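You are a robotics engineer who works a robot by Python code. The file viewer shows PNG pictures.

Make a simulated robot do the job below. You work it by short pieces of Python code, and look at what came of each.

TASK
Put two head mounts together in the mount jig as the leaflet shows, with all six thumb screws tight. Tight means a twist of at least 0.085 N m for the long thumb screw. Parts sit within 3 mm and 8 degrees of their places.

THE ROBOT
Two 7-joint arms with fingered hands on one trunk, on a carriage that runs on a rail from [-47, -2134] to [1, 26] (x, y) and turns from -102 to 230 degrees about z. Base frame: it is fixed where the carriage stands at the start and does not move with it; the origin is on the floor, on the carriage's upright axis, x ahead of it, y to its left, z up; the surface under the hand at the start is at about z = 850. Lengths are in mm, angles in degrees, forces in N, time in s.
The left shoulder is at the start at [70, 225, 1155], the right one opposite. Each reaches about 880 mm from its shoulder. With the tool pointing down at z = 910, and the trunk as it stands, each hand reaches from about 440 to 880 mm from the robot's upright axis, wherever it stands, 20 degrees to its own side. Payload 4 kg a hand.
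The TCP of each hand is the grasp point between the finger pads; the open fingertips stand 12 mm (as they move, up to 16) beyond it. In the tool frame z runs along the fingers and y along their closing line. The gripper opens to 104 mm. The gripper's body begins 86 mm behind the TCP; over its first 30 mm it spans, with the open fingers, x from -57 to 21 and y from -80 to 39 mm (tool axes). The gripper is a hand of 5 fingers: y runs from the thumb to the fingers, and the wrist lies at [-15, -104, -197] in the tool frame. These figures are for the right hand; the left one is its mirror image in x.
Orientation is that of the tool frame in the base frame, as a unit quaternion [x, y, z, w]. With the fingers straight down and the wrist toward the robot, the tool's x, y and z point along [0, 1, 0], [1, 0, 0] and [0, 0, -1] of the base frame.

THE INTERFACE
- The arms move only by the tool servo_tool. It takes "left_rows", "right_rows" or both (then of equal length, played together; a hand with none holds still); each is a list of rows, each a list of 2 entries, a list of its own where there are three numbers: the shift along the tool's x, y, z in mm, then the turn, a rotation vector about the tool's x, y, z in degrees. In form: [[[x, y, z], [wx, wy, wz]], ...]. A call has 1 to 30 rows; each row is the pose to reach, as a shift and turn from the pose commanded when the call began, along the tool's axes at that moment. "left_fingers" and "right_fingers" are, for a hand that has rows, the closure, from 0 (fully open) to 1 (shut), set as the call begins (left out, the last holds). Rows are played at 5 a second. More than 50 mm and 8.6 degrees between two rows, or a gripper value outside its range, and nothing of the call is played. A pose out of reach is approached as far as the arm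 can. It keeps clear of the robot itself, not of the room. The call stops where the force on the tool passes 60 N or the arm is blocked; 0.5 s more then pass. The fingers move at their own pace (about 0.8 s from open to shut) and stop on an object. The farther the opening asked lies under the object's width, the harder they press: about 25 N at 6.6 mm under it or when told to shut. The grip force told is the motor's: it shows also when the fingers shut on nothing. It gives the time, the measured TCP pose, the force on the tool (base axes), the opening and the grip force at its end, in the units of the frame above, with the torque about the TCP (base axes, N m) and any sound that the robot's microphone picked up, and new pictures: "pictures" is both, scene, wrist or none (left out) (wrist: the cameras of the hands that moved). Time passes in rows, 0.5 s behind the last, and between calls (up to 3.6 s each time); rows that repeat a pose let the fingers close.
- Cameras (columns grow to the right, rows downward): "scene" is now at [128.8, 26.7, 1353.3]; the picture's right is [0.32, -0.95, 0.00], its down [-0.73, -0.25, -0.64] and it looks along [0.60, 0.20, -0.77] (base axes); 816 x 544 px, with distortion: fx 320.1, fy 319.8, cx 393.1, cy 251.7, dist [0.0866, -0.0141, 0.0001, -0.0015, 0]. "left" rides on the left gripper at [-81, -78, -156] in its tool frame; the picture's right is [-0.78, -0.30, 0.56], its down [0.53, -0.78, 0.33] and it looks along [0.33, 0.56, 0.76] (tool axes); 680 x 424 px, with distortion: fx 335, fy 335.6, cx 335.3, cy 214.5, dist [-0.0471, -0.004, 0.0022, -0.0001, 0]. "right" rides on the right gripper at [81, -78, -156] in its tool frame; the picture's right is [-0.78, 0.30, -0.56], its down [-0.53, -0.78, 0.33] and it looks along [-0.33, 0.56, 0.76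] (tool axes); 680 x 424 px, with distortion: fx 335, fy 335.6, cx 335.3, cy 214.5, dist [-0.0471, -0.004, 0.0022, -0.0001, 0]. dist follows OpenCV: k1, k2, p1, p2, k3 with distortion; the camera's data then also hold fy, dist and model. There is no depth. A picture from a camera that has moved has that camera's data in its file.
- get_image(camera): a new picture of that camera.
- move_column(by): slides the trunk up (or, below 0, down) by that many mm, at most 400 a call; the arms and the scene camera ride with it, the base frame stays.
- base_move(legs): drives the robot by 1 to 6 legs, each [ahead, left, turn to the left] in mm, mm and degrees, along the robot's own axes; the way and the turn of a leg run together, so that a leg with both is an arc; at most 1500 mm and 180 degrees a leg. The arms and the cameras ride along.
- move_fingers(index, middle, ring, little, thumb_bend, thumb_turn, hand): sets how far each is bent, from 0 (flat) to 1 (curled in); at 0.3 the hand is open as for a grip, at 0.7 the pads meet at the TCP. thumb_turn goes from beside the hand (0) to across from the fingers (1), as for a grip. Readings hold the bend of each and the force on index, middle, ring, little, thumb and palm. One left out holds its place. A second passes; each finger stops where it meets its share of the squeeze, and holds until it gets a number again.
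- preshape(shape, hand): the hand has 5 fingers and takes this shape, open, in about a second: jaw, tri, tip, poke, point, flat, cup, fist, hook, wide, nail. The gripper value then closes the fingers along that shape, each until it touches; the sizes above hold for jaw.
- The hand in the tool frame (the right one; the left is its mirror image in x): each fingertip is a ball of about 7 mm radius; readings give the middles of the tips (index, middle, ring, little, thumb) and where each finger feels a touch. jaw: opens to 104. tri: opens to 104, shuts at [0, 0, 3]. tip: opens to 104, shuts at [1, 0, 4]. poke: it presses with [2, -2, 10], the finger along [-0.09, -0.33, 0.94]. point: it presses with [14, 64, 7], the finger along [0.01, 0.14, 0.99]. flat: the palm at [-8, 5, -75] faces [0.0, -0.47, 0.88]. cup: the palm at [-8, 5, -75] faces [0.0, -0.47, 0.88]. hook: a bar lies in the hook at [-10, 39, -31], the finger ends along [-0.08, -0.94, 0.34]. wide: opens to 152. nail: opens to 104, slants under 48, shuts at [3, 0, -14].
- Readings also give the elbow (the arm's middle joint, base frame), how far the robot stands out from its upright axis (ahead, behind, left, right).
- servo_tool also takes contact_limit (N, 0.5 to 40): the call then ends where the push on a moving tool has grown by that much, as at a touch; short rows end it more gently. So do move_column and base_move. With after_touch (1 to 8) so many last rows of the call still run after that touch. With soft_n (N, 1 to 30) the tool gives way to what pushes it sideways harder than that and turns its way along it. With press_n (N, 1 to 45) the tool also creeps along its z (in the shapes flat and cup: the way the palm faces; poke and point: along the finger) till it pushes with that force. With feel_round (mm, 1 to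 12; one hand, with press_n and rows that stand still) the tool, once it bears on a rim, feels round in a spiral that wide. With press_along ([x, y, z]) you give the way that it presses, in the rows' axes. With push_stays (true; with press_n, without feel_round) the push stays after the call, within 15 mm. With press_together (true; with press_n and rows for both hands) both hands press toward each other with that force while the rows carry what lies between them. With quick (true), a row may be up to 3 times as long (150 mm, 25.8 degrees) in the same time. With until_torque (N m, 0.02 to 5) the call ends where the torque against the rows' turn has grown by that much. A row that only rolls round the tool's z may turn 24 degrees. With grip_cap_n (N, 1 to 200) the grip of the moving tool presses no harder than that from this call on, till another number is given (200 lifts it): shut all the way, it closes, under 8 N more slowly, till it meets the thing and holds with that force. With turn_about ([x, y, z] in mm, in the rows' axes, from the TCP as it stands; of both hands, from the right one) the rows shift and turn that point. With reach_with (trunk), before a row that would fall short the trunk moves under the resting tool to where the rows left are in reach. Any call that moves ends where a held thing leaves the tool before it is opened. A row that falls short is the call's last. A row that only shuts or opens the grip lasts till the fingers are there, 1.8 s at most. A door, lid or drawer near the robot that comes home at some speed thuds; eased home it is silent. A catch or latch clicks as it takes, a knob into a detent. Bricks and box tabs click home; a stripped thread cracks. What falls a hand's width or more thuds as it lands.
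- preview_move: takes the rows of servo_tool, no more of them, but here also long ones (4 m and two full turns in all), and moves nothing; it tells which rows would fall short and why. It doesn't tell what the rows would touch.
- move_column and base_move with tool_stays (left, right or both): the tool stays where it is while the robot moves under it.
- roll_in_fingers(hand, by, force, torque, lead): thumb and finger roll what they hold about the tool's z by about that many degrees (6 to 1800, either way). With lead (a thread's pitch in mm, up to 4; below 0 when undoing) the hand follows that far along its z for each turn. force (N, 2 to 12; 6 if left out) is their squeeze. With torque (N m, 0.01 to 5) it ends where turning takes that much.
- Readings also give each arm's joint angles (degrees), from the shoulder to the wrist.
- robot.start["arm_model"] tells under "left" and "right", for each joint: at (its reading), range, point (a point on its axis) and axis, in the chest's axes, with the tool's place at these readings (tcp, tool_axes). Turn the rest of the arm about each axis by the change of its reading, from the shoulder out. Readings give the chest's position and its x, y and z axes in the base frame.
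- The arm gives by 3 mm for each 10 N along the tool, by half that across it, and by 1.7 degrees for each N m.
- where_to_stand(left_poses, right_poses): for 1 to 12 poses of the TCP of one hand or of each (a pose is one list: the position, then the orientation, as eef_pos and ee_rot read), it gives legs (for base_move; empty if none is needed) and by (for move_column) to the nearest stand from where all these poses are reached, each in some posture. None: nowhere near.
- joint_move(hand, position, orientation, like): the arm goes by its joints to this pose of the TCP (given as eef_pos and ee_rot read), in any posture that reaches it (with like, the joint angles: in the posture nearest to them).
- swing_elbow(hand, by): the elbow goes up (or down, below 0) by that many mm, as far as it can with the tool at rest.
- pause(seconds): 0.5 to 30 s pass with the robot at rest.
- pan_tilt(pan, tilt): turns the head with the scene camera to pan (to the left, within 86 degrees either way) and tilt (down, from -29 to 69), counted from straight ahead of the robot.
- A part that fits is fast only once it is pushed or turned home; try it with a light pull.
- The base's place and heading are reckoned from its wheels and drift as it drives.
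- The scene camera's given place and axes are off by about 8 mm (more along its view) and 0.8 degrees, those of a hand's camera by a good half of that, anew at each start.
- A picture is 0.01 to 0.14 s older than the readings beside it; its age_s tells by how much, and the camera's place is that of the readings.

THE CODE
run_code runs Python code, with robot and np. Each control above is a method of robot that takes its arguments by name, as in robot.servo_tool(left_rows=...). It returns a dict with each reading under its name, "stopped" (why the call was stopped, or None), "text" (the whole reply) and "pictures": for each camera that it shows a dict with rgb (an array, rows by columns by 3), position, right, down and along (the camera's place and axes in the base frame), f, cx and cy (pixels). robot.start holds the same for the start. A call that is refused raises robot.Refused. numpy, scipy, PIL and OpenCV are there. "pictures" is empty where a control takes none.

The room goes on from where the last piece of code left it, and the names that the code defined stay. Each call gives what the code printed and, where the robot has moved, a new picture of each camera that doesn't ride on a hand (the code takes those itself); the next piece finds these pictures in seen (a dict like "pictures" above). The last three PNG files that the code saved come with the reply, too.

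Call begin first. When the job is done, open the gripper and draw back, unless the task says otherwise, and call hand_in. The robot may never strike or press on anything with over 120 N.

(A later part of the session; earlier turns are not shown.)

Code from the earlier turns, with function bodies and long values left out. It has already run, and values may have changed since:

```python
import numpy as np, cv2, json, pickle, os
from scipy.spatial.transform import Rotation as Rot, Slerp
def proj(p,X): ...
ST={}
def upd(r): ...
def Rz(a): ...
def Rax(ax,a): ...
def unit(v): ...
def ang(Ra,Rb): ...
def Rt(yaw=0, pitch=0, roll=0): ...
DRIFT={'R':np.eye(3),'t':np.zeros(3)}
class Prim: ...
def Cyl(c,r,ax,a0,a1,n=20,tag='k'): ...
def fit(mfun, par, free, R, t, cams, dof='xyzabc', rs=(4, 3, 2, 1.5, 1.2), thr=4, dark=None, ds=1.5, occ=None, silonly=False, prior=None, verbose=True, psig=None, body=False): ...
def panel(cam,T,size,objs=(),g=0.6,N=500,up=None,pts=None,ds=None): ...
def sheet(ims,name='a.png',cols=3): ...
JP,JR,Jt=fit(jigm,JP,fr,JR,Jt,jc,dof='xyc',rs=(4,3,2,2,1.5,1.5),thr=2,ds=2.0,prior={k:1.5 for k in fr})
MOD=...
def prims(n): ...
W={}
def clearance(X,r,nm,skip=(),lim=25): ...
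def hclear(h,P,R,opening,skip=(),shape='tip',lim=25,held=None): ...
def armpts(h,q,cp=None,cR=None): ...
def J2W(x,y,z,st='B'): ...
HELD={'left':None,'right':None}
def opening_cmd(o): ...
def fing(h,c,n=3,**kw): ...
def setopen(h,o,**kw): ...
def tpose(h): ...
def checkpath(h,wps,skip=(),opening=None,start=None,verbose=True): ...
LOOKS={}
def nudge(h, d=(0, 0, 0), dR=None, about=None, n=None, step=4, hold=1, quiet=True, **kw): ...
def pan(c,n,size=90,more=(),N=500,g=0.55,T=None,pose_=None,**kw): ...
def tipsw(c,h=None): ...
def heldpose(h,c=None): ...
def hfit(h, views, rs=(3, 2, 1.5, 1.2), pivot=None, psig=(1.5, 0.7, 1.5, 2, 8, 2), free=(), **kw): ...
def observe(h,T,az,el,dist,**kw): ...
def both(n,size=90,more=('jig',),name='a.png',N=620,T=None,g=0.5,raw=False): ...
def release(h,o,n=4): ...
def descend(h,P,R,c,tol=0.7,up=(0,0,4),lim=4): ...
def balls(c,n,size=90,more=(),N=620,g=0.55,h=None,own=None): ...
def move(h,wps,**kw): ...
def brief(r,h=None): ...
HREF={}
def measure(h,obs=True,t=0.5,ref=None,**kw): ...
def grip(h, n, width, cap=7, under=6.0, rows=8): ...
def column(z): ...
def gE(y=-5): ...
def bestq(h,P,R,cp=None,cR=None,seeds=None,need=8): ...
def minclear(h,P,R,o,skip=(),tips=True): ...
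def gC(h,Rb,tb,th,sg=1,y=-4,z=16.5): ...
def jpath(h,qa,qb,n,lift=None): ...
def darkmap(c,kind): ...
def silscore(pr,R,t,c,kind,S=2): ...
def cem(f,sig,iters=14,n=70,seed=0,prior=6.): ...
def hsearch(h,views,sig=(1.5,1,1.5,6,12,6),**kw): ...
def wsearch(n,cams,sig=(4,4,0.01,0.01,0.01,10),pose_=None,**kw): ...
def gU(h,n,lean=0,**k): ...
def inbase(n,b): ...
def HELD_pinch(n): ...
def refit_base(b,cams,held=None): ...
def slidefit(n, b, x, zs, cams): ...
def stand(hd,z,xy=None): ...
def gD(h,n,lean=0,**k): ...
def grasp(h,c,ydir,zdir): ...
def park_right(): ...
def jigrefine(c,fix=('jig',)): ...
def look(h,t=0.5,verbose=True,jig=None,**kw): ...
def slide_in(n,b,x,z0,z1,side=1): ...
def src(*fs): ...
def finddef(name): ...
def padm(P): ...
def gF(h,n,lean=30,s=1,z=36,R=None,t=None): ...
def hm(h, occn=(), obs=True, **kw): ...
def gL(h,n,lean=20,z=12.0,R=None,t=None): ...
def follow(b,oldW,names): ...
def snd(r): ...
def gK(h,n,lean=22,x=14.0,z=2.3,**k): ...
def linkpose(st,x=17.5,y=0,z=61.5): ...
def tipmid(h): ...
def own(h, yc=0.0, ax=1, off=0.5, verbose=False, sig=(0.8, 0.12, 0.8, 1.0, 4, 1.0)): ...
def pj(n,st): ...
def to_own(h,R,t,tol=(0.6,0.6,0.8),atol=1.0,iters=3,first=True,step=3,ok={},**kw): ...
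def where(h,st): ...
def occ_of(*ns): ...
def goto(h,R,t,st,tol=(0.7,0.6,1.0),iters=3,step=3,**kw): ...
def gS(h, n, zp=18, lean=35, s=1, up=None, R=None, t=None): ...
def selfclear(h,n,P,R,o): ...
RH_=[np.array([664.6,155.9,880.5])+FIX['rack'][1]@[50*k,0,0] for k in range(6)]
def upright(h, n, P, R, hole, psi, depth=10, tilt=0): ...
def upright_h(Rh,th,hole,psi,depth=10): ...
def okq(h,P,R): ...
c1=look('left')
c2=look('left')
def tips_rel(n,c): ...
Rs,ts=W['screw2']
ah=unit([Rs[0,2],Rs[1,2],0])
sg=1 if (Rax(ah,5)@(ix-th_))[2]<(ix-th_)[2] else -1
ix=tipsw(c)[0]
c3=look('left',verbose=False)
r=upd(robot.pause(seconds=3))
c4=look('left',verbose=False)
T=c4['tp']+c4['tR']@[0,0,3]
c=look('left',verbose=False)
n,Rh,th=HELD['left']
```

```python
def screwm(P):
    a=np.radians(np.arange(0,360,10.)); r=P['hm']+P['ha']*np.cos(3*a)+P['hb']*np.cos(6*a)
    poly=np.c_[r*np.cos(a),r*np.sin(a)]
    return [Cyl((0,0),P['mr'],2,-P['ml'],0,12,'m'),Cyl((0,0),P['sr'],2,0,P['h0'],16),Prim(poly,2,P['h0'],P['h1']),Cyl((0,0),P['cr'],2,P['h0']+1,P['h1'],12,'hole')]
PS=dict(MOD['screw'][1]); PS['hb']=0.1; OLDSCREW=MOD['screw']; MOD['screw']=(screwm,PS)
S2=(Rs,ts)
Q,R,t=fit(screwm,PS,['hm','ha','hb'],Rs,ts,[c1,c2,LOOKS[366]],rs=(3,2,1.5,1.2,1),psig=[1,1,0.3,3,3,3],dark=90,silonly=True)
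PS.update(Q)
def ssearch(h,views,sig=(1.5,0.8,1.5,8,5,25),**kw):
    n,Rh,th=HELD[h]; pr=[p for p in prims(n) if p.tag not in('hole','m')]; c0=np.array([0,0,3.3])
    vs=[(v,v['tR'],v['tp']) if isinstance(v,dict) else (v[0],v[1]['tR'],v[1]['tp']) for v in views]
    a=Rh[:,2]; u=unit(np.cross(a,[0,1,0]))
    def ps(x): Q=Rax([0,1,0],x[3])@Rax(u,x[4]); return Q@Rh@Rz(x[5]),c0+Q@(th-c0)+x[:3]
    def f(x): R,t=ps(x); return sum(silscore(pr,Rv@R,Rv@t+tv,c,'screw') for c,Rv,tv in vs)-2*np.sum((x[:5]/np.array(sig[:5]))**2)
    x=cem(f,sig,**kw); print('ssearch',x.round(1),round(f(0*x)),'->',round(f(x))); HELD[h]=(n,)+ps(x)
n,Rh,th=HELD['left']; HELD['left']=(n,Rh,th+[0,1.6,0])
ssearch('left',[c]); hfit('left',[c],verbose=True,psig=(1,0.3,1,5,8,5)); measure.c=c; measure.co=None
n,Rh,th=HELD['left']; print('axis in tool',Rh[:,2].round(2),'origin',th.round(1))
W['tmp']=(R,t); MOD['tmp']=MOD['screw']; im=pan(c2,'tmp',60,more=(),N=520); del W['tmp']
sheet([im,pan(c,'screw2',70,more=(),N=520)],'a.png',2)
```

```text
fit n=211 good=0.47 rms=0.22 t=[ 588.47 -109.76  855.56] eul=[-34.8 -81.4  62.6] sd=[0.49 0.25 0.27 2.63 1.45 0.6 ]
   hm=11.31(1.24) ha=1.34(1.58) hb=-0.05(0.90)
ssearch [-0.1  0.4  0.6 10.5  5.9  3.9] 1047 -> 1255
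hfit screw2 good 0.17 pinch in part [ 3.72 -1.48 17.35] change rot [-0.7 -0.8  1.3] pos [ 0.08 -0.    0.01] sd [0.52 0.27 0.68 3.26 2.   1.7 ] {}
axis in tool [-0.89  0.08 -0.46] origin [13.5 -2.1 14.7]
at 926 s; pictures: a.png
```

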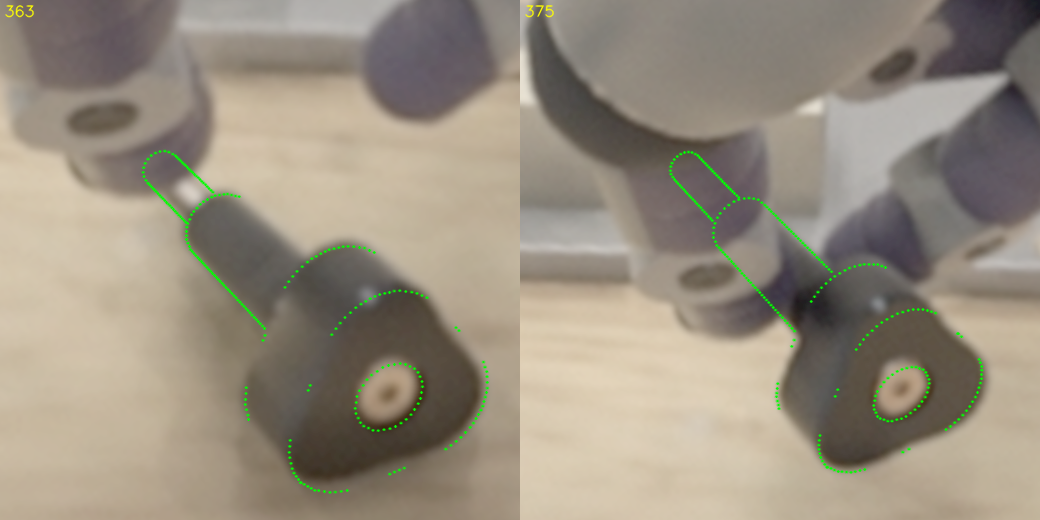

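```python
def screwm(P):
    pts=[]
    for k in range(3):
        for b in np.linspace(-60,60,9): pts.append(P['d']*np.array([np.cos(np.radians(120*k)),np.sin(np.radians(120*k))])+P['rho']*np.array([np.cos(np.radians(120*k+b)),np.sin(np.radians(120*k+b))]))
    return [Cyl((0,0),P['mr'],2,-P['ml'],0,12,'m'),Cyl((0,0),P['sr'],2,0,P['h0'],16),Prim(np.array(pts),2,P['h0'],P['h1']),Cyl((0,0),P['cr'],2,P['h0']+1,P['h1'],12,'hole')]
PS.update(d=5.4,rho=7.3); MOD['screw']=(screwm,PS)
Q,R,t=fit(screwm,PS,['d','rho'],Rs,ts,[c1,c2,LOOKS[366]],rs=(3,2,1.5,1.2,1),psig=[1,1,0.3,3,3,3],dark=90,silonly=True); PS.update(Q)
hfit('left',[c],verbose=True,psig=(1,0.3,1,5,8,5))
n,Rh,th=HELD['left']; print('axis in tool',Rh[:,2].round(2),'origin',th.round(1))
def rackopts(h,ks,psis=range(-60,121,15),depth=10):
    n,Rh,th=HELD[h]
    for k in ks:
        o=[]
        for psi in psis:
            P2,R2=upright_h(Rh,th,RH_[k],psi,depth); c_=hclear(h,P2,R2,9,skip=(n,)); c0=c_[0][0] if c_ else 25
            if c0<3: continue
            q=okq(h,P2,R2)
            if q: o.append((psi,q[0],c0))
        print('   hole',k,[(int(a),int(b),float(c)) for a,b,c in o])
rackopts('left',(1,2,3,4))
sheet([pan(c,'screw2',70,more=(),N=520)],'a.png',1)
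```

```text
fit n=417 good=0.52 rms=0.21 t=[ 588.5  -109.9   855.61] eul=[-12.  -81.9  38.9] sd=[0.39 0.23 0.25 0.95 0.65 0.43]
   d=6.40(0.36) rho=6.37(0.27)
hfit screw2 good 0.23 pinch in part [ 3.92 -1.56 16.81] change rot [ 0.3 -2.9  0.9] pos [-0.57 -0.01 -0.09] sd [0.48 0.29 0.9  2.54 2.01 1.48] {}
axis in tool [-0.86  0.07 -0.5 ] origin [12.4 -2.  15.3]
   hole 1 [(-30, 22, 16.0), (-15, 50, 7.8), (0, 56, 3.2), (30, 51, 6.0), (45, 44, 14.2), (60, 33, 16.0), (75, 25, 12.4), (90, 18, 16.0), (105, 12, 15.6), (120, 7, 14.0)]
   hole 2 [(-30, 28, 3.7), (-15, 4, 6.4), (15, 23, 4.8), (30, 49, 6.0), (45, 38, 14.2), (60, 28, 15.3), (75, 21, 13.8), (90, 17, 14.9), (105, 11, 16.0)]
   hole 3 [(-30, 30, 14.7), (-15, 23, 7.8), (0, 53, 5.8), (15, 52, 4.8), (30, 42, 6.0), (45, 32, 14.2), (60, 25, 16.0), (75, 20, 16.0), (90, 13, 16.0), (105, 5, 16.0)]
   hole 4 [(-30, 29, 14.6), (-15, 40, 7.8), (0, 47, 5.8), (15, 45, 4.8), (30, 35, 6.0), (45, 29, 14.2), (60, 24, 16.0), (75, 17, 16.0), (90, 5, 16.0)]
at 926 s; pictures: a.png
```

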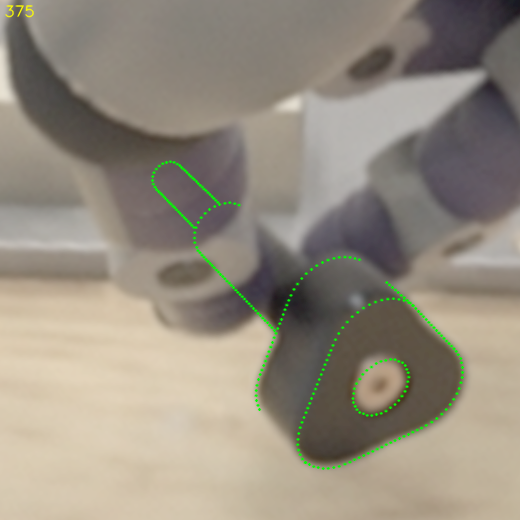

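```python
def slerpR(R0,R1,f): return Rot.from_rotvec(Rot.from_matrix(R1@R0.T).as_rotvec()*f).as_matrix()@R0
n,Rh,th=HELD['left']; HREF['left']=HELD['left']
PF,PR=upright_h(Rh,th,RH_[2],45,10); p0,R0=tpose('left')
wps=[(p0+[0,10,45],R0),(np.array([590,-20,965.]),slerpR(R0,PR,0.5)),(PF+[-20,0,65],PR),(PF+[0,0,35],PR)]
move('left',wps,step=20,astep=6); brief(ST,'left') if 0 else None
print(ST['left_joint angles'],ST['left_finger forces'])
move('right',[(np.array([520,-300,1080.]),Rt(10,15))])
co=observe('right',RH_[2]+[0,0,22],50,22,200,tol=(30,10,25),oth=[(PF,PR)],n=500)
c=look('left',verbose=False); co=look('right',0)
ssearch('left',[c,(co,c)]); measure('left',verbose=True)
both('screw2',100,more=('rack',),T=RH_[2]+[0,0,45],N=600)
```

```text
path: near [] margin 30 q [18, 8, -29, 99, -20, -49, 104] 
[25.6, 18.9, -42.9, 98.3, -19.2, -54.5, 121.2] [2.9, 0.0, 0.0, 0.0, 2.8, 0.0]
  path: near [] margin 16 q [54, 80, -52, 128, 52, -55, 46] 
  obs 1.08 [694. -44. 896.] [44, 25, -62, 84, -2, -35, 55] 48 ((30, 28, 176), array([161., 142.]), 54) of 63
  obs 1.13 [698. -57. 922.] [49, 31, -66, 85, 12, -25, 32] 54 ((40, 26, 205), array([164., 116.]), 73) of 63
  path: near [] margin 17 q [42, 24, -58, 84, -2, -35, 51] 
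loc 376 right n 116 d [-1.04 -0.33 -0.12  0.09 -0.02  0.04] sd 0.25 tcp [690.24 -42.6  894.86]
loc 378 right n 118 d [-1.01 -0.38 -0.06  0.09 -0.02  0.03] sd 0.25 tcp [690.3  -42.63 894.87]
ssearch [-1.3  0.3  0.2 -5.2 -2.4  0. ] 3002 -> 3221
hfit screw2 good 0.28 pinch in part [ 4.75 -1.54 15.53] change rot [ 0.9  0.7 -0.1] pos [-0.2  -0.08 -0.32] sd [0.11 0.37 0.19 1.25 0.29 0.89] {}
at 939 s; pictures: scene, a.png
```

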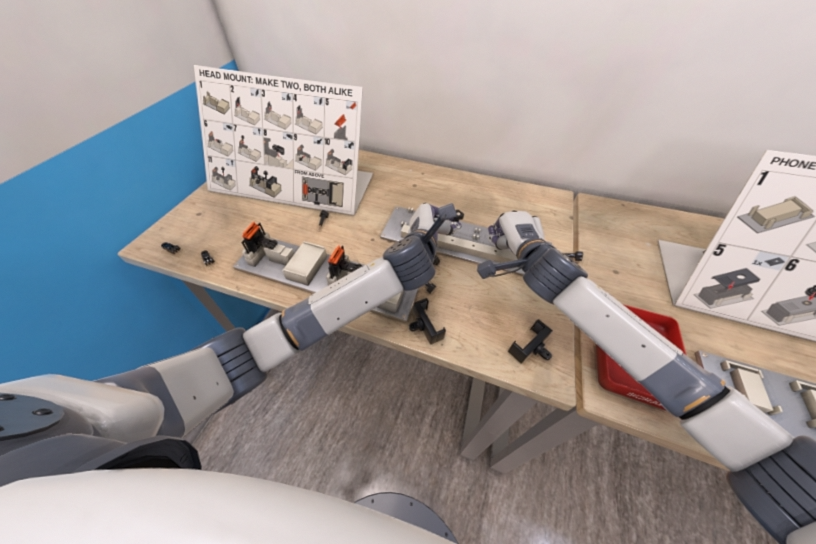

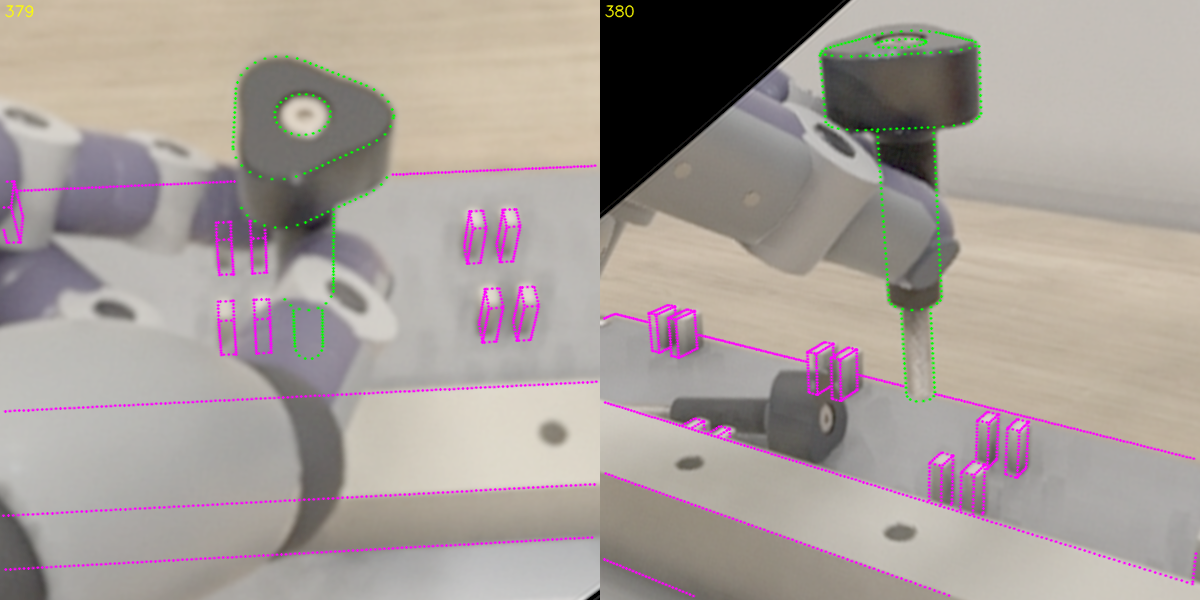

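```python
def armclear(h):
    X,ra,na=armpts(h,ST[h+'_joint angles']); return clearance(X@DRIFT['R'].T+DRIFT['t'],ra,na,lim=60)[:3]
print(armclear('left'),ST['left_elbow'])
def alignR(R,ax):
    a=R[:,2]; v=np.cross(a,ax); s=np.linalg.norm(v); return (Rax(v/s,np.degrees(np.arctan2(s,a@ax))) if s>1e-9 else np.eye(3))@R
def screw_to(h,tip,ax=(0,0,1.),tol=0.5,ltol=1.0,atol=1.5,iters=4,first=False,meas=None,step=3,**kw):
    # bring the held screw's tip to a point, its axis (tip to head) along ax
    n=HELD[h][0]; ax=unit(ax); meas=meas or (lambda:measure(h))
    for k in range(iters+1):
        if first or k: meas()
        Rn,tn=W[n]; tp=tn-18*Rn[:,2]; d=np.array(tip,float)-tp; Rg=alignR(Rn,ax); a=ang(Rn,Rg); side=np.linalg.norm(d-ax*(d@ax))
        print('   tip err',d.round(2),'tilt',round(a,1))
        ok=side<=tol and abs(d@ax)<=ltol and a<atol
        if ok or k==iters: break
        r=nudge(h,d*(1 if side>1.5 else 0.8),Rg@Rn.T if a>0.8 else None,about=tp,step=step,**kw)
        if r['stopped']: print(r['stopped']); meas(); return False
    return ok
screw_to('left',RH_[2]+[0,0,2.5],contact_limit=2)
def mark(im,X,col=(255,255,0),r=5):
    from PIL import ImageDraw,Image
    u=proj(panel.vc,np.array(X,float).reshape(-1,3)); I=im if isinstance(im,Image.Image) else Image.fromarray(im); d=ImageDraw.Draw(I)
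    for x,y in u: d.line([x-r,y,x+r,y],fill=col); d.line([x,y-r,x,y+r],fill=col)
    return I if isinstance(im,Image.Image) else np.array(I)
T=RH_[2]+[0,0,8]
sheet([mark(pan(measure.co,'screw2',40,more=(),T=T,N=500),RH_[2]),panel(measure.co,T,40,g=0.7,N=500)],'a.png',2)
```

```text
[] [227.4, 321.2, 960.4]
   tip err [ -3.97   1.87 -23.9 ] tilt 4.4
   tip err [ 1.85 -0.84 -1.6 ] tilt 1.3
   tip err [-1.44  0.6   0.2 ] tilt 0.8
   tip err [-0.46 -0.29  0.27] tilt 1.2
   tip err [ 0.02 -0.4   0.22] tilt 0.3
at 946 s; pictures: scene, a.png
```

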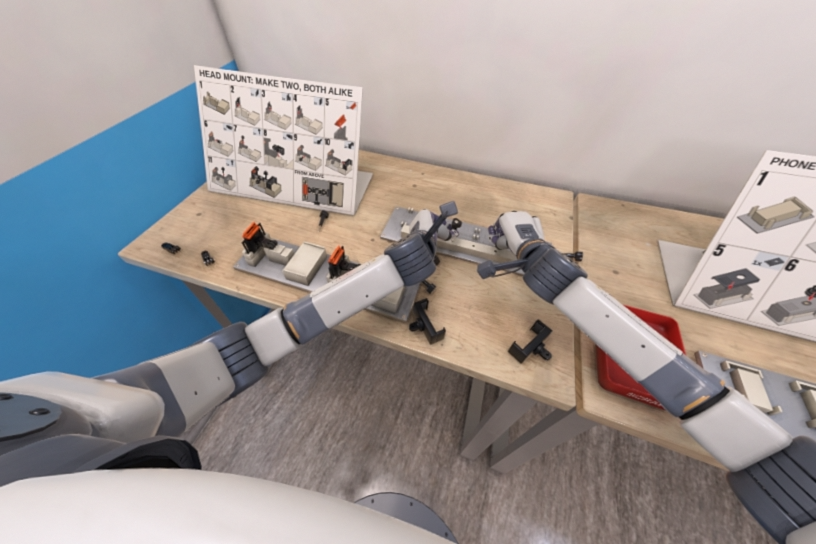

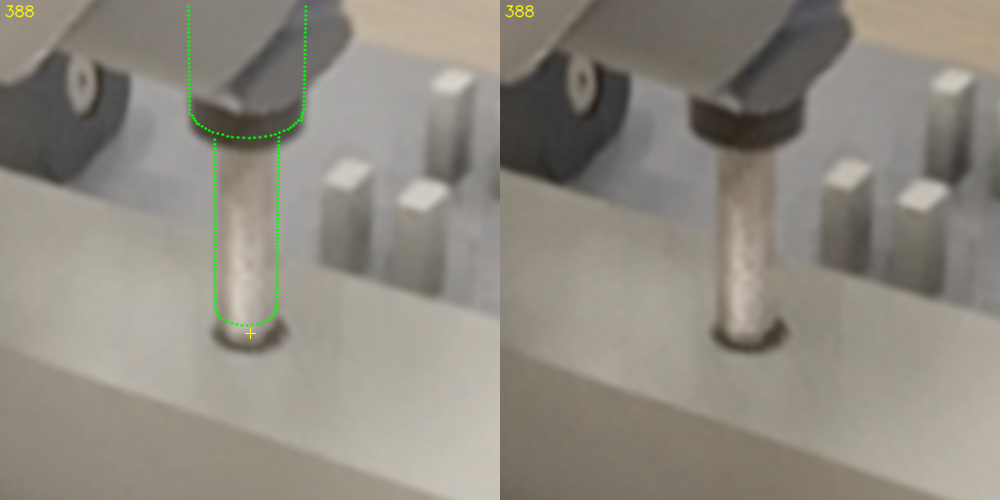

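```python
r=nudge('left',[0,-0.2,-5],step=1,contact_limit=1.8,quiet=False,hold=2)
measure('left'); Rn,tn=W['screw2']; print((tn-18*Rn[:,2]-RH_[2]).round(1),Rn[:,2].round(3))
if not r['stopped']:
    e=RH_[2]-(tn-18*Rn[:,2])
    r=nudge('left',[e[0]*0.7,e[1]*0.7,-8],step=1,contact_limit=1.8,quiet=False,hold=2)
    measure('left'); Rn,tn=W['screw2']; print((tn-18*Rn[:,2]-RH_[2]).round(1),Rn[:,2].round(3))
T=RH_[2]+[0,0,18]
sheet([mark(pan(measure.co,'screw2',80,more=(),T=T,N=500),RH_[2]),panel(measure.co,T,80,g=0.7,N=500)],'a.png',2)
```

```text
t=947.3 stop=None | left p=[657.1, 62.1, 912.6] F=[0.0, -0.2, 0.3] T=[-0.02, 0.03, -0.04] open=4.8 grip=2.4 ff=[2.9, 0.0, 0.0, 0.0, 2.8, 0.0]
   mean F [-0.06, -0.12, 0.09]
[-0.3  0.6 -2. ] [ 0.   -0.01  1.  ]
t=950.2 stop=None | left p=[658.3, 62.5, 904.3] F=[-0.4, -0.9, 0.1] T=[0.02, -0.03, -0.02] open=4.8 grip=2.9 ff=[2.8, 0.0, 0.0, 0.0, 2.7, 0.0]
   mean F [0.16, 0.26, -0.05]
[  0.8  -0.1 -10.6] [-0. -0.  1.]
at 951 s; pictures: scene, a.png
```

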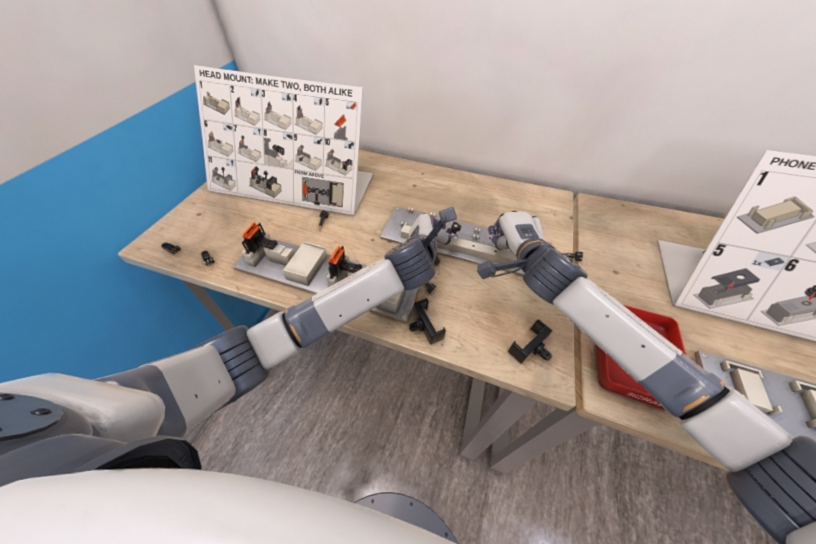

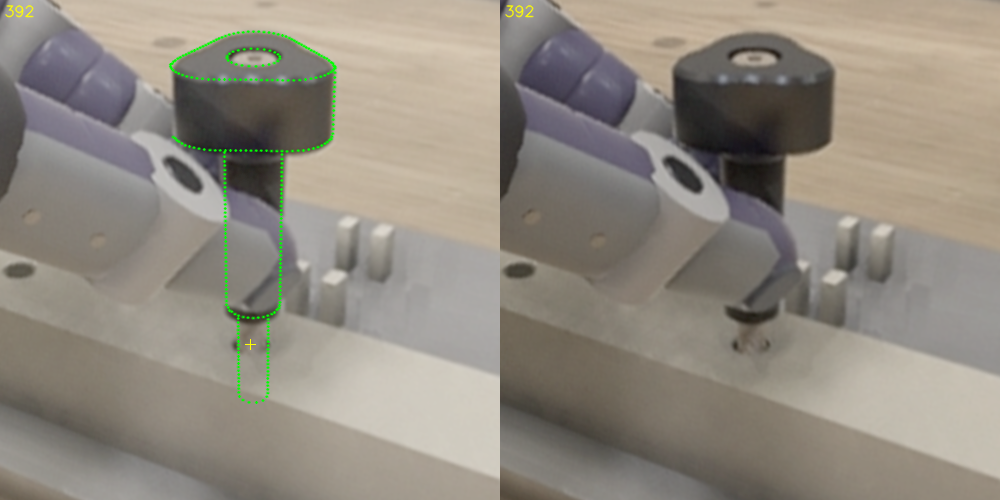

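```python
r=release('left',22,3); snd(r); setopen('left',36)
p0,R0=tpose('left'); b=-unit([R0[0,2],R0[1,2],0])
nudge('left',b*22+[0,0,10],step=5); nudge('left',b*15+[0,0,45],step=12)
cl=look('left'); cr=look('right')
def spinfit(n,t,ax,cams,psig=(0.7,0.7,1,2,2,10)):
    best_=None; f,P=MOD['screw']; R0=alignR(np.eye(3),unit(ax))
    for a in range(0,120,15):
        Q,R,t_=fit(f,P,[],R0@Rz(a),t,cams,rs=(3,2,1.2),psig=list(psig),dark=90,silonly=True,verbose=False,ds=2,body=True)
        if best_ is None or fit.score>best_[0]: best_=(fit.score,R,t_)
    W[n]=best_[1:]; R,t=W[n]; print(n,'score',round(best_[0],2),'shoulder',t.round(2),'axis',R[:,2].round(3),'lobe az',round(np.degrees(np.arctan2(R[1,0],R[0,0]))%120,1)); return R,t
spinfit('screw2',RH_[2],[0,0,1],[cl,cr]); print(RH_[2])
sheet([pan(cl,'screw2',80,more=(),N=500),pan(cr,'screw2',80,more=(),N=500)],'a.png',2)
```

```text
t=952.4 stop=None | left p=[658.3, 62.4, 904.4] F=[-0.1, 0.3, -0.9] T=[0.02, -0.01, -0.01] open=20.7 grip=0.0 ff=[0.1, 0.0, 0.1, 0.1, 0.1, 0.0]
   mean F [-0.03, -0.15, 0.0]
loc 393 left n 1062 d [ 0.69  0.45 -0.87 -0.08 -0.13 -0.03] sd 0.1 tcp [632.71  87.96 959.46]
loc 394 right n 113 d [-0.97 -0.38 -0.16  0.09 -0.03  0.03] sd 0.26 tcp [690.31 -42.64 894.92]
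screw2 score 0.29 shoulder [662.42  56.14 881.69] axis [-0.   -0.01  1.  ] lobe az 30.4
[662.33  55.93 880.5 ]
at 957 s; pictures: scene, a.png
```

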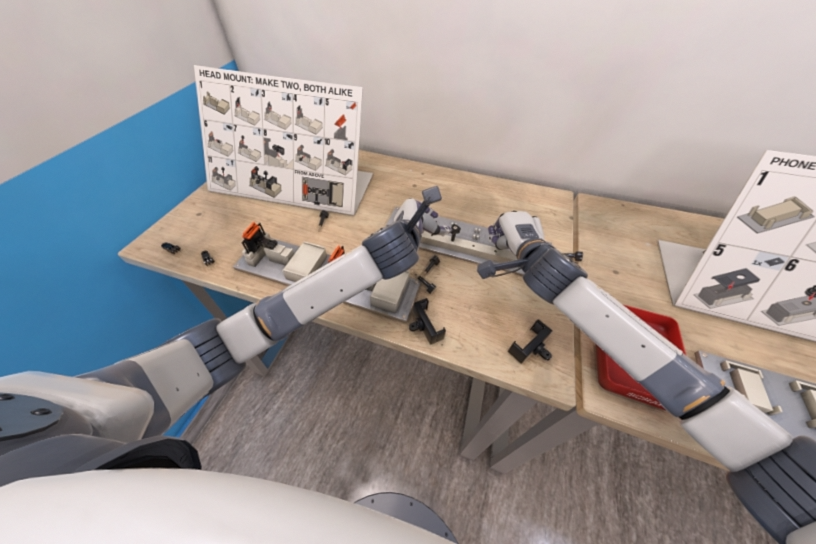

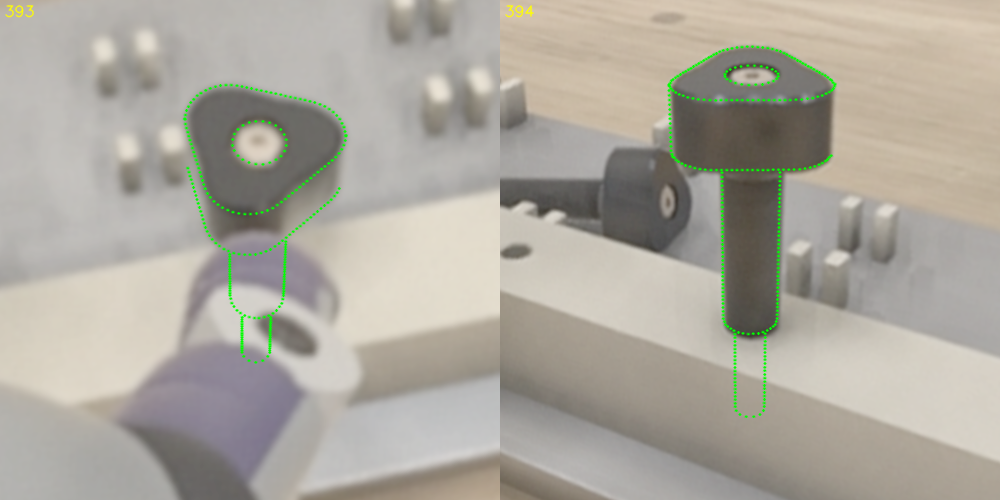

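```python
R,t=W['screw2']; t=np.array([t[0],t[1],880.5])
Q,R,t=fit(screwm,PS,['h0','h1','sr','d','rho'],R,t,[cl,cr],dof='xyabc',rs=(3,2,1.5,1.2,1),psig=[1,1,0.3,1,1,3],dark=90,silonly=True,prior=dict(d=0.3,rho=0.3,sr=0.2)); PS.update(Q); W['screw2']=(R,t)
def gH(h,n,k=0,flip=False,z=None):
    # pinch the head from behind, across lobe k and the flat opposite; flip: the thumb on the lobe
    R,t=W[n]; u=(R@Rz(120*k))[:,0]; z=(PS['h0']+PS['h1'])/2 if z is None else z
    return grasp(h,t+R[:,2]*z+u*PS['d']/4,-u if flip else u,-R[:,2])
def bestH(h,n,want=0,up=None):
    o=[]
    for k in range(3):
        for fl in (False,True):
            P,R=gH(h,n,k,fl); yaw=np.degrees(np.arctan2(R[1,1],R[0,1])); o.append((abs((yaw-want+180)%360-180),k,fl,yaw))
    o.sort(); print('  head pinch yaw',round(o[0][3],1),'thumb on lobe' if o[0][2] else 'index on lobe'); return o[0][1:3]
k,fl=bestH('left','screw2',-10); GP,GR=gH('left','screw2',k,fl); print(okq('left',GP,GR))
p0,R0=tpose('left')
setopen('left',32)
move('left',[(p0+[-10,10,30],R0),(GP+[-10,10,70],GR),(GP+[0,0,28],GR)],astep=6)
print(ST['left_joint angles'])
c2=look('left')
sheet([balls(c2,'screw2',90,N=520)],'a.png',1)
```

```text
fit n=281 good=0.38 rms=0.16 t=[662.62  55.99 880.5 ] eul=[-0.1 -0.2 29.9] sd=[0.32 0.2  0.35 0.49 1.52]
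   h0=32.04(0.24) h1=43.93(0.15) sr=4.64(0.08) d=6.36(0.22) rho=6.25(0.19)
  head pinch yaw -30.1 thumb on lobe
(50, [73, 27, -86, 79, 59, -50, 30])
  path: near [] margin 31 q [64, 25, -67, 81, 52, -62, 22] 
[63.8, 25.4, -66.3, 81.5, 51.4, -62.3, 22.2]
loc 395 left n 534 d [ 2.03  0.75 -1.27 -0.11  0.   -0.01] sd 0.14 tcp [660.02  58.49 950.95]
at 964 s; pictures: scene, a.png
```

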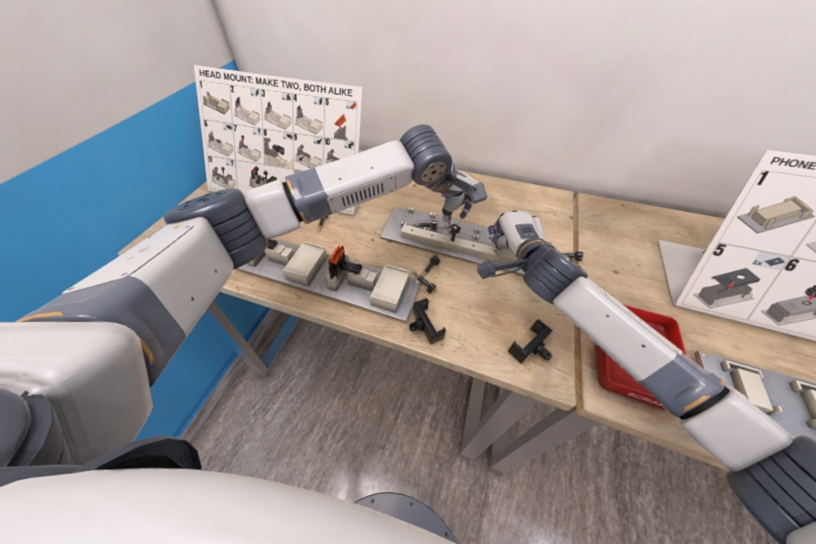

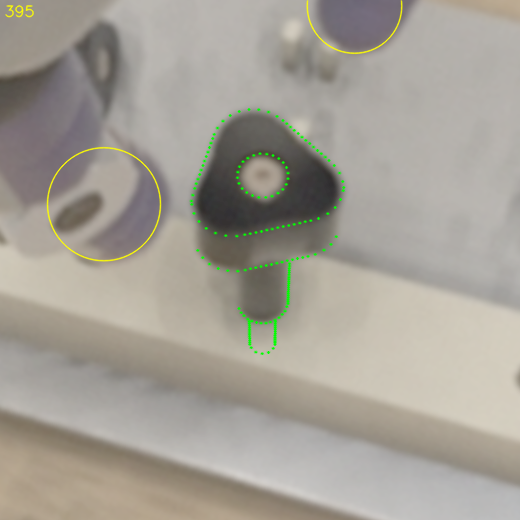

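```python
print(checkpath('left',[(GP,GR)],skip=('screw2',)))
c=descend('left',GP,GR,c2,tol=0.7)
Rn,tn=W['screw2']; print('tips',[(GR.T@(x-tn)).round(1) for x in tipsw(c)])
c=grip('left','screw2',22.1,cap=7,under=6)
r=nudge('left',[0,0,26],step=2.5,quiet=False,contact_limit=4); print(ST['left_touch'],ST['left_fingertips'][0],ST['left_fingertips'][4])
measure('left',verbose=True); n,Rh,th=HELD['left']; print('axis in tool',Rh[:,2].round(3),'tip',(th-18*Rh[:,2]).round(1),'head',(th+38*Rh[:,2]).round(1))
both('screw2',90,more=(),raw=False,N=560)
```

```text
path: near [] margin 48 q [62, 25, -67, 79, 50, -59, 21] 
(12, None)
   servo 396 n 454 err [-1.81  1.57 -5.27] 0.16
   servo 397 n 427 err [0.34 1.06 0.85] 0.14
   servo 398 n 434 err [-0.16 -0.87 -0.03] 0.6
   servo 399 n 443 err [-0.35  0.29 -0.01] 0.14
tips [array([  1.5,  23. , -36.3]), array([  0.7, -25.6, -38.8])]
t=971.8 stop=None | left p=[661.7, 55.9, 922.1] F=[-0.6, -0.5, 0.5] T=[-0.01, -0.02, 0.02] open=19.5 grip=7.3 ff=[6.5, 0.0, 0.0, 0.0, 6.5, 0.0]
   mean F [-0.05, 0.05, -0.08]
   tips [0.3, 14.8, 3.3] [0.0, -17.0, 2.9] ['left_touch: [[-0.4, 10.1, 3.7], -, -, -, [-0.1, -11.5, 2.9]]']
t=974.6 stop=None | left p=[662.0, 56.7, 946.9] F=[0.2, -0.9, -0.2] T=[-0.02, -0.02, 0.02] open=19.5 grip=7.3 ff=[6.5, 0.0, 0.1, 0.0, 6.5, 0.0]
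[[0.2, 10.8, 4.1], None, None, None, [-0.2, -11.8, 3.3]] [0.3, 14.8, 3.3] [0.0, -17.0, 2.9]
hfit screw2 good 0.38 pinch in part [ 0.02  1.38 37.96] change rot [0.8 0.3 0.1] pos [-0.19  0.37 -0.37] sd [0.23 0.21 0.15 0.36 0.39 1.68] {}
axis in tool [-0.01  0.01 -1.  ] tip [-0.3  0.4 59.3] head [-0.7  1.2  3.3]
at 975 s; pictures: scene, a.png
```

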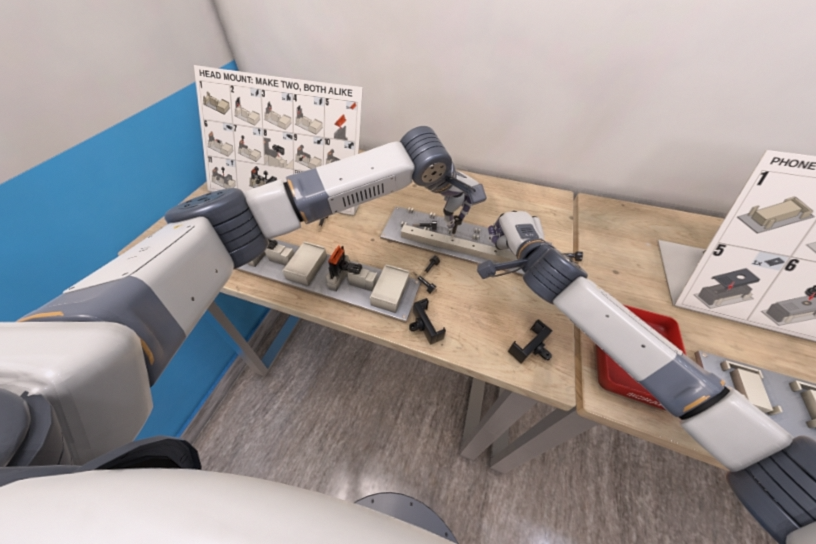

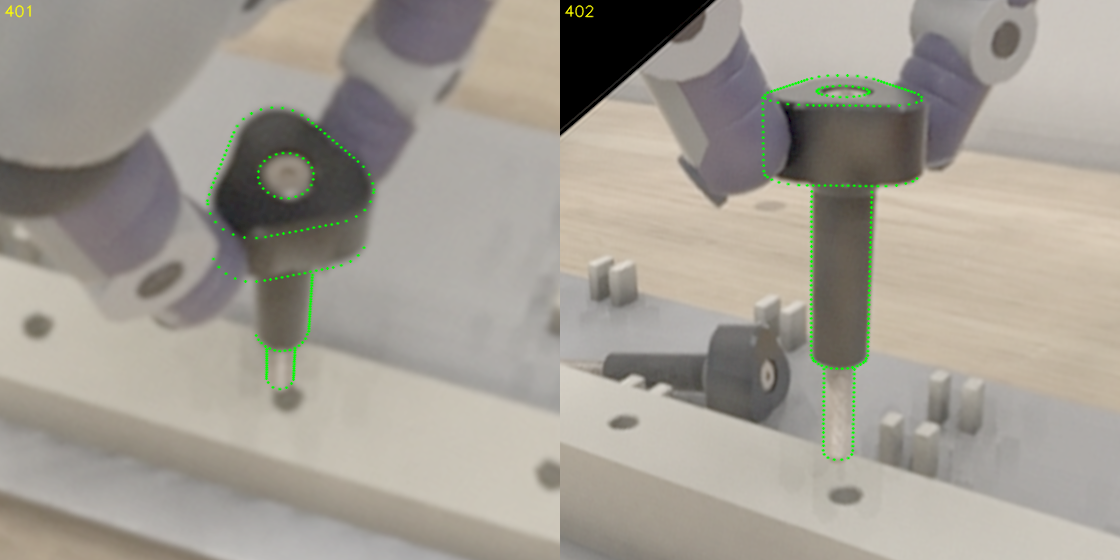

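```python
def screwtool(h,tip,ax,yaw=None,R=None):
    # tool pose that puts the held screw's tip at a point with its axis along ax; the tool's attitude is near R
    n,Rh,th=HELD[h]; R=Rt(yaw) if R is None else R; Rs=R@Rh; R2=alignR(Rs,unit(ax))@Rh.T
    return np.array(tip,float)-R2@(th-18*Rh[:,2]),R2
HA1=J2W(17.25,0.3,69.2,'A')
PF,PR=screwtool('left',HA1-[0,0,16],[0,0,1],-15); print(okq('left',PF,PR),hclear('left',PF,PR,30,skip=('screw2',))[:3])
p0,R0=tpose('left')
move('left',[(p0+[0,0,50],R0),(np.array([580,250,1040.]),PR),(PF+[0,0,85],PR),(PF+[0,0,32],PR)],step=25)
p0,R0=tpose('right')
move('right',[(p0+[-30,-20,70],R0),(np.array([520,-100,1060.]),Rt(25,20)),(np.array([500,100,1040.]),Rt(40,25))])
co=observe('right',J2W(17,0,82,'A'),52,18,255,tol=(20,10,35),oth=[(PF,PR)],n=500)
measure('left',verbose=True)
both('screw2',100,more=('buckle1','link3','latch2'),T=HA1+[0,0,25],N=600)
```

```text
(39, [43, 89, -58, 105, 85, -38, 2]) [(5.4, 'thumb', 'latch2'), (14.5, 'index', 'latch2'), (15.4, 'thumb', 'base1')]
  path: near [(6.3, 'held', 'latch2'), (8.8, 'held', 'buckle1')] margin 33 q [54, 91, -64, 106, 87, -42, 1] 
  path: near [] margin 13 q [57, 21, -71, 119, 19, -66, 50] 
  obs 1.22 [ 536.  350. 1031.] [59, -12, -86, 75, -22, -33, 37] 11 ((57, 19, 245), array([123., 133.]), 54) of 72
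  obs 1.31 [528. 340. 951.] [50, -12, -82, 71, -16, -29, 47] 11 ((55, 13, 243), array([217., 133.]), 74) of 72
  path: near [] margin 11 q [58, -12, -84, 75, -21, -33, 35] 
loc 403 right n 138 d [ 0.35  0.16  0.33 -0.02  0.12 -0.05] sd 0.3 tcp [ 538.53  349.49 1032.79]
hfit screw2 good 0.36 pinch in part [-0.16  1.21 38.12] change rot [0.4 0.4 0.1] pos [ 0.23 -0.06  0.15] sd [0.23 0.23 0.21 0.4  0.43 1.64] {}
at 989 s; pictures: scene, a.png
```

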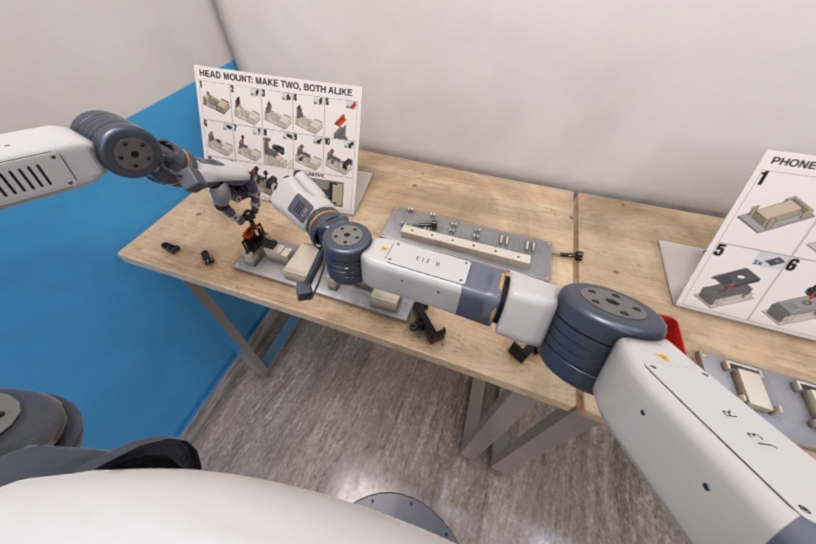

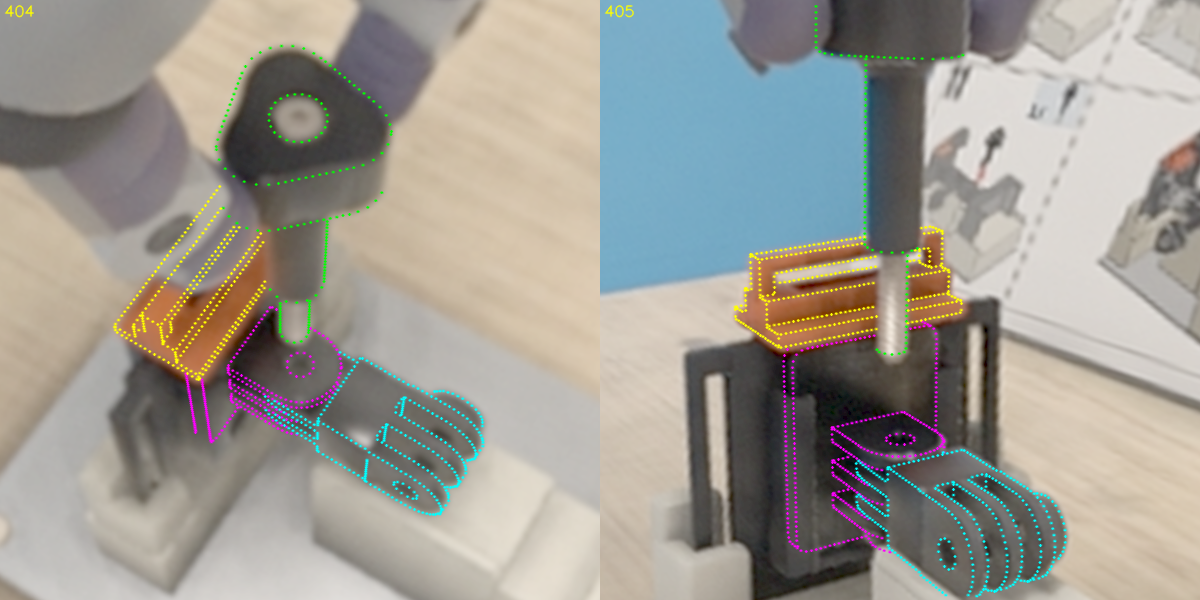

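```python
PS['ml']=18  # the real point is about 1.3 mm longer
Rn,tn=W['screw2']
nudge('left',[0,0,0],Rz(12),about=tn,n=4)
screw_to('left',HA1+[0,0,3.5],first=True,contact_limit=2)
def tiprel(n,H): Rn,tn=W[n]; e=JR.T@(tn-18*Rn[:,2]-H); print('   tip rel (jig)',e.round(1),'axis',(JR.T@Rn[:,2]).round(3),'F',(JR.T@ST['left_mean force']).round(1)); return e
r=nudge('left',[0,0,-6],step=1,contact_limit=2,quiet=False,hold=2); measure('left'); e=tiprel('screw2',HA1)
both('screw2',70,more=('buckle1',),T=HA1+[0,0,12],N=520,raw=True)
```

```text
tip err [  1.44  -0.46 -12.17] tilt 0.2
   tip err [ 1.6  -0.87 -0.62] tilt 0.9
   tip err [-0.05 -0.31  0.76] tilt 0.2
t=996.2 stop=None | left p=[495.7, 454.4, 977.8] F=[-0.3, 0.1, -0.1] T=[0.01, -0.02, 0.0] open=17.2 grip=3.6 ff=[2.7, 0.0, 0.0, 0.1, 2.9, 0.0]
   mean F [0.04, -0.3, 0.55]
   tip rel (jig) [-1.3  1.7 -3.5] axis [ 0.02 -0.01  1.  ] F [-0.1  0.1 -0.5]
at 997 s; pictures: scene, a.png
```

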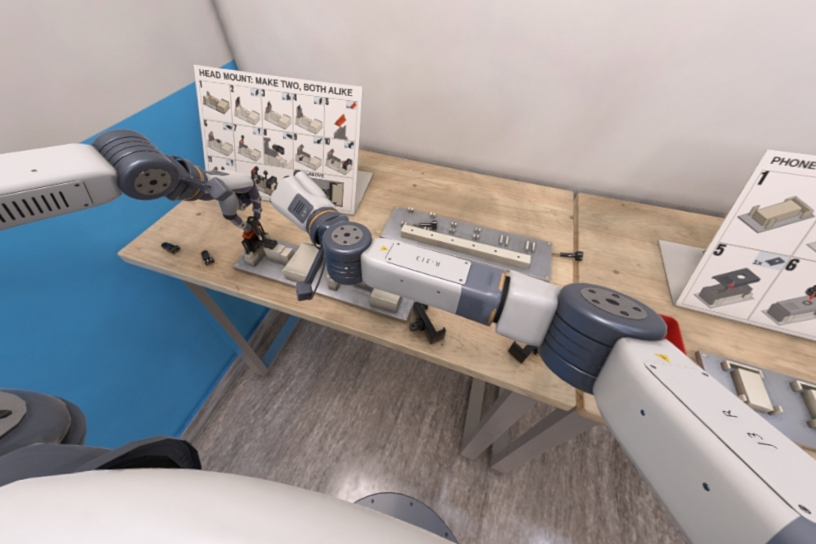

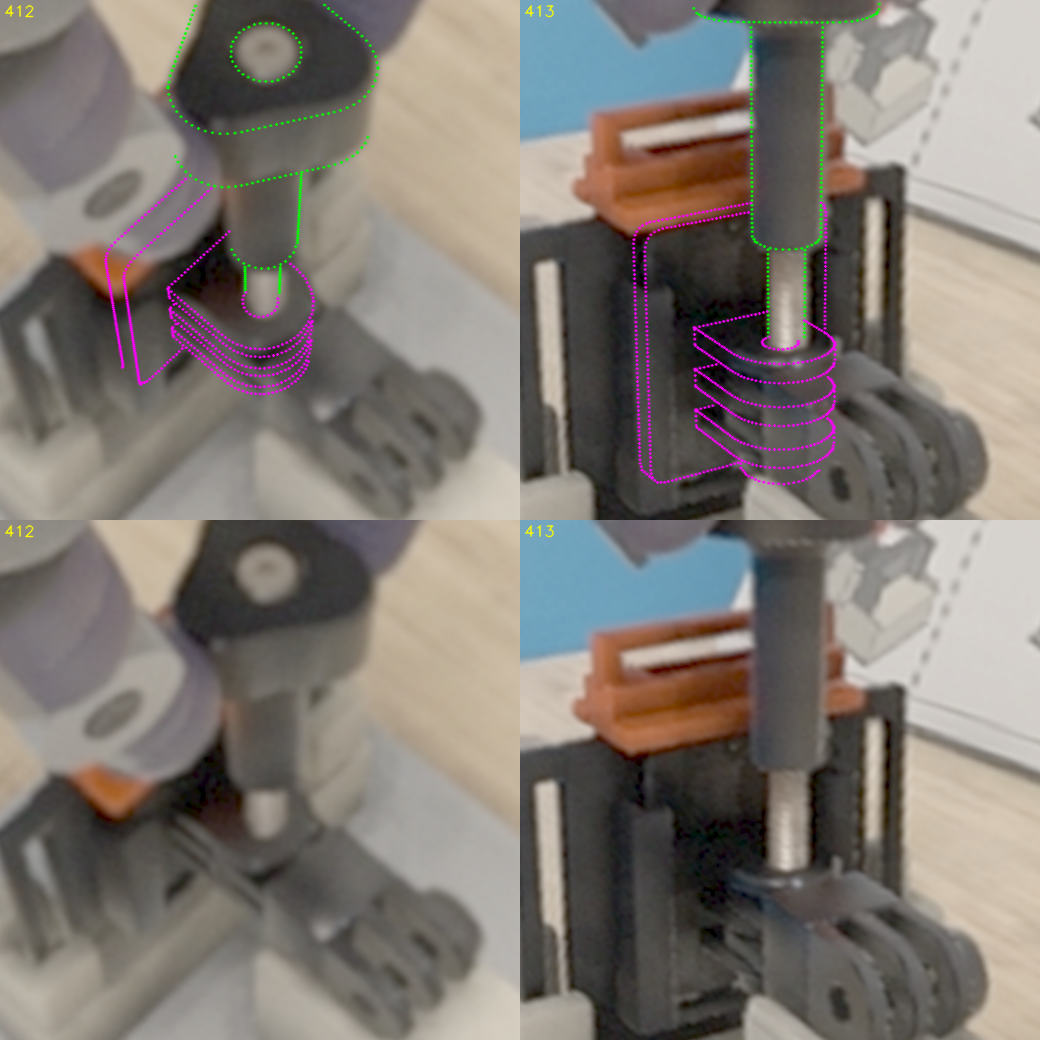

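```python
r=fing('left',opening_cmd(12),4,grip_cap_n=7); brief(r,'left')
r=nudge('left',JR@[1.0,-1.3,-5],step=1,contact_limit=2.5,quiet=False,hold=2); measure('left'); e=tiprel('screw2',HA1)
if not r['stopped']:
    r=nudge('left',JR@[-e[0]*0.7,-e[1]*0.7,-9],step=0.8,contact_limit=2.5,quiet=False,hold=2); snd(r); measure('left'); e=tiprel('screw2',HA1)
both('screw2',70,more=('buckle1',),T=HA1+[0,0,12],N=520,raw=True)
```

```text
t=997.7 stop=None | left p=[495.6, 454.4, 977.8] F=[-0.1, 1.3, -0.4] T=[-0.01, 0.0, -0.01] open=17.1 grip=3.3 ff=[2.9, 0.1, 0.0, 0.0, 3.0, 0.0]
   mean F [-0.07, -0.26, -0.26]
t=999.5 stop=None | left p=[492.2, 451.3, 969.5] F=[-0.4, -0.1, 0.3] T=[-0.01, 0.04, -0.01] open=17.1 grip=3.5 ff=[3.1, 0.0, 0.1, 0.0, 2.8, 0.0]
   mean F [0.32, 0.06, -0.11]
   tip rel (jig) [ 1.2 -1.3 -9. ] axis [ 0.01 -0.    1.  ] F [-0.1  0.2 -0.1]
t=1003.1 stop=stopped in row 13 (left hand): the force on the tool changed by as much as was asked | left p=[494.9, 453.3, 965.0] F=[-0.1, 0.2, 0.8] T=[-0.02, 0.0, 0.02] open=18.8 grip=3.7 ff=[4.3, 0.0, 0.1, 0.1, 4.4, 0.0]
   tip rel (jig) [  0.    0.3 -14.6] axis [0.01 0.   1.  ] F [ 0.2 -0.4  0.5]
at 1004 s; pictures: scene, a.png
```

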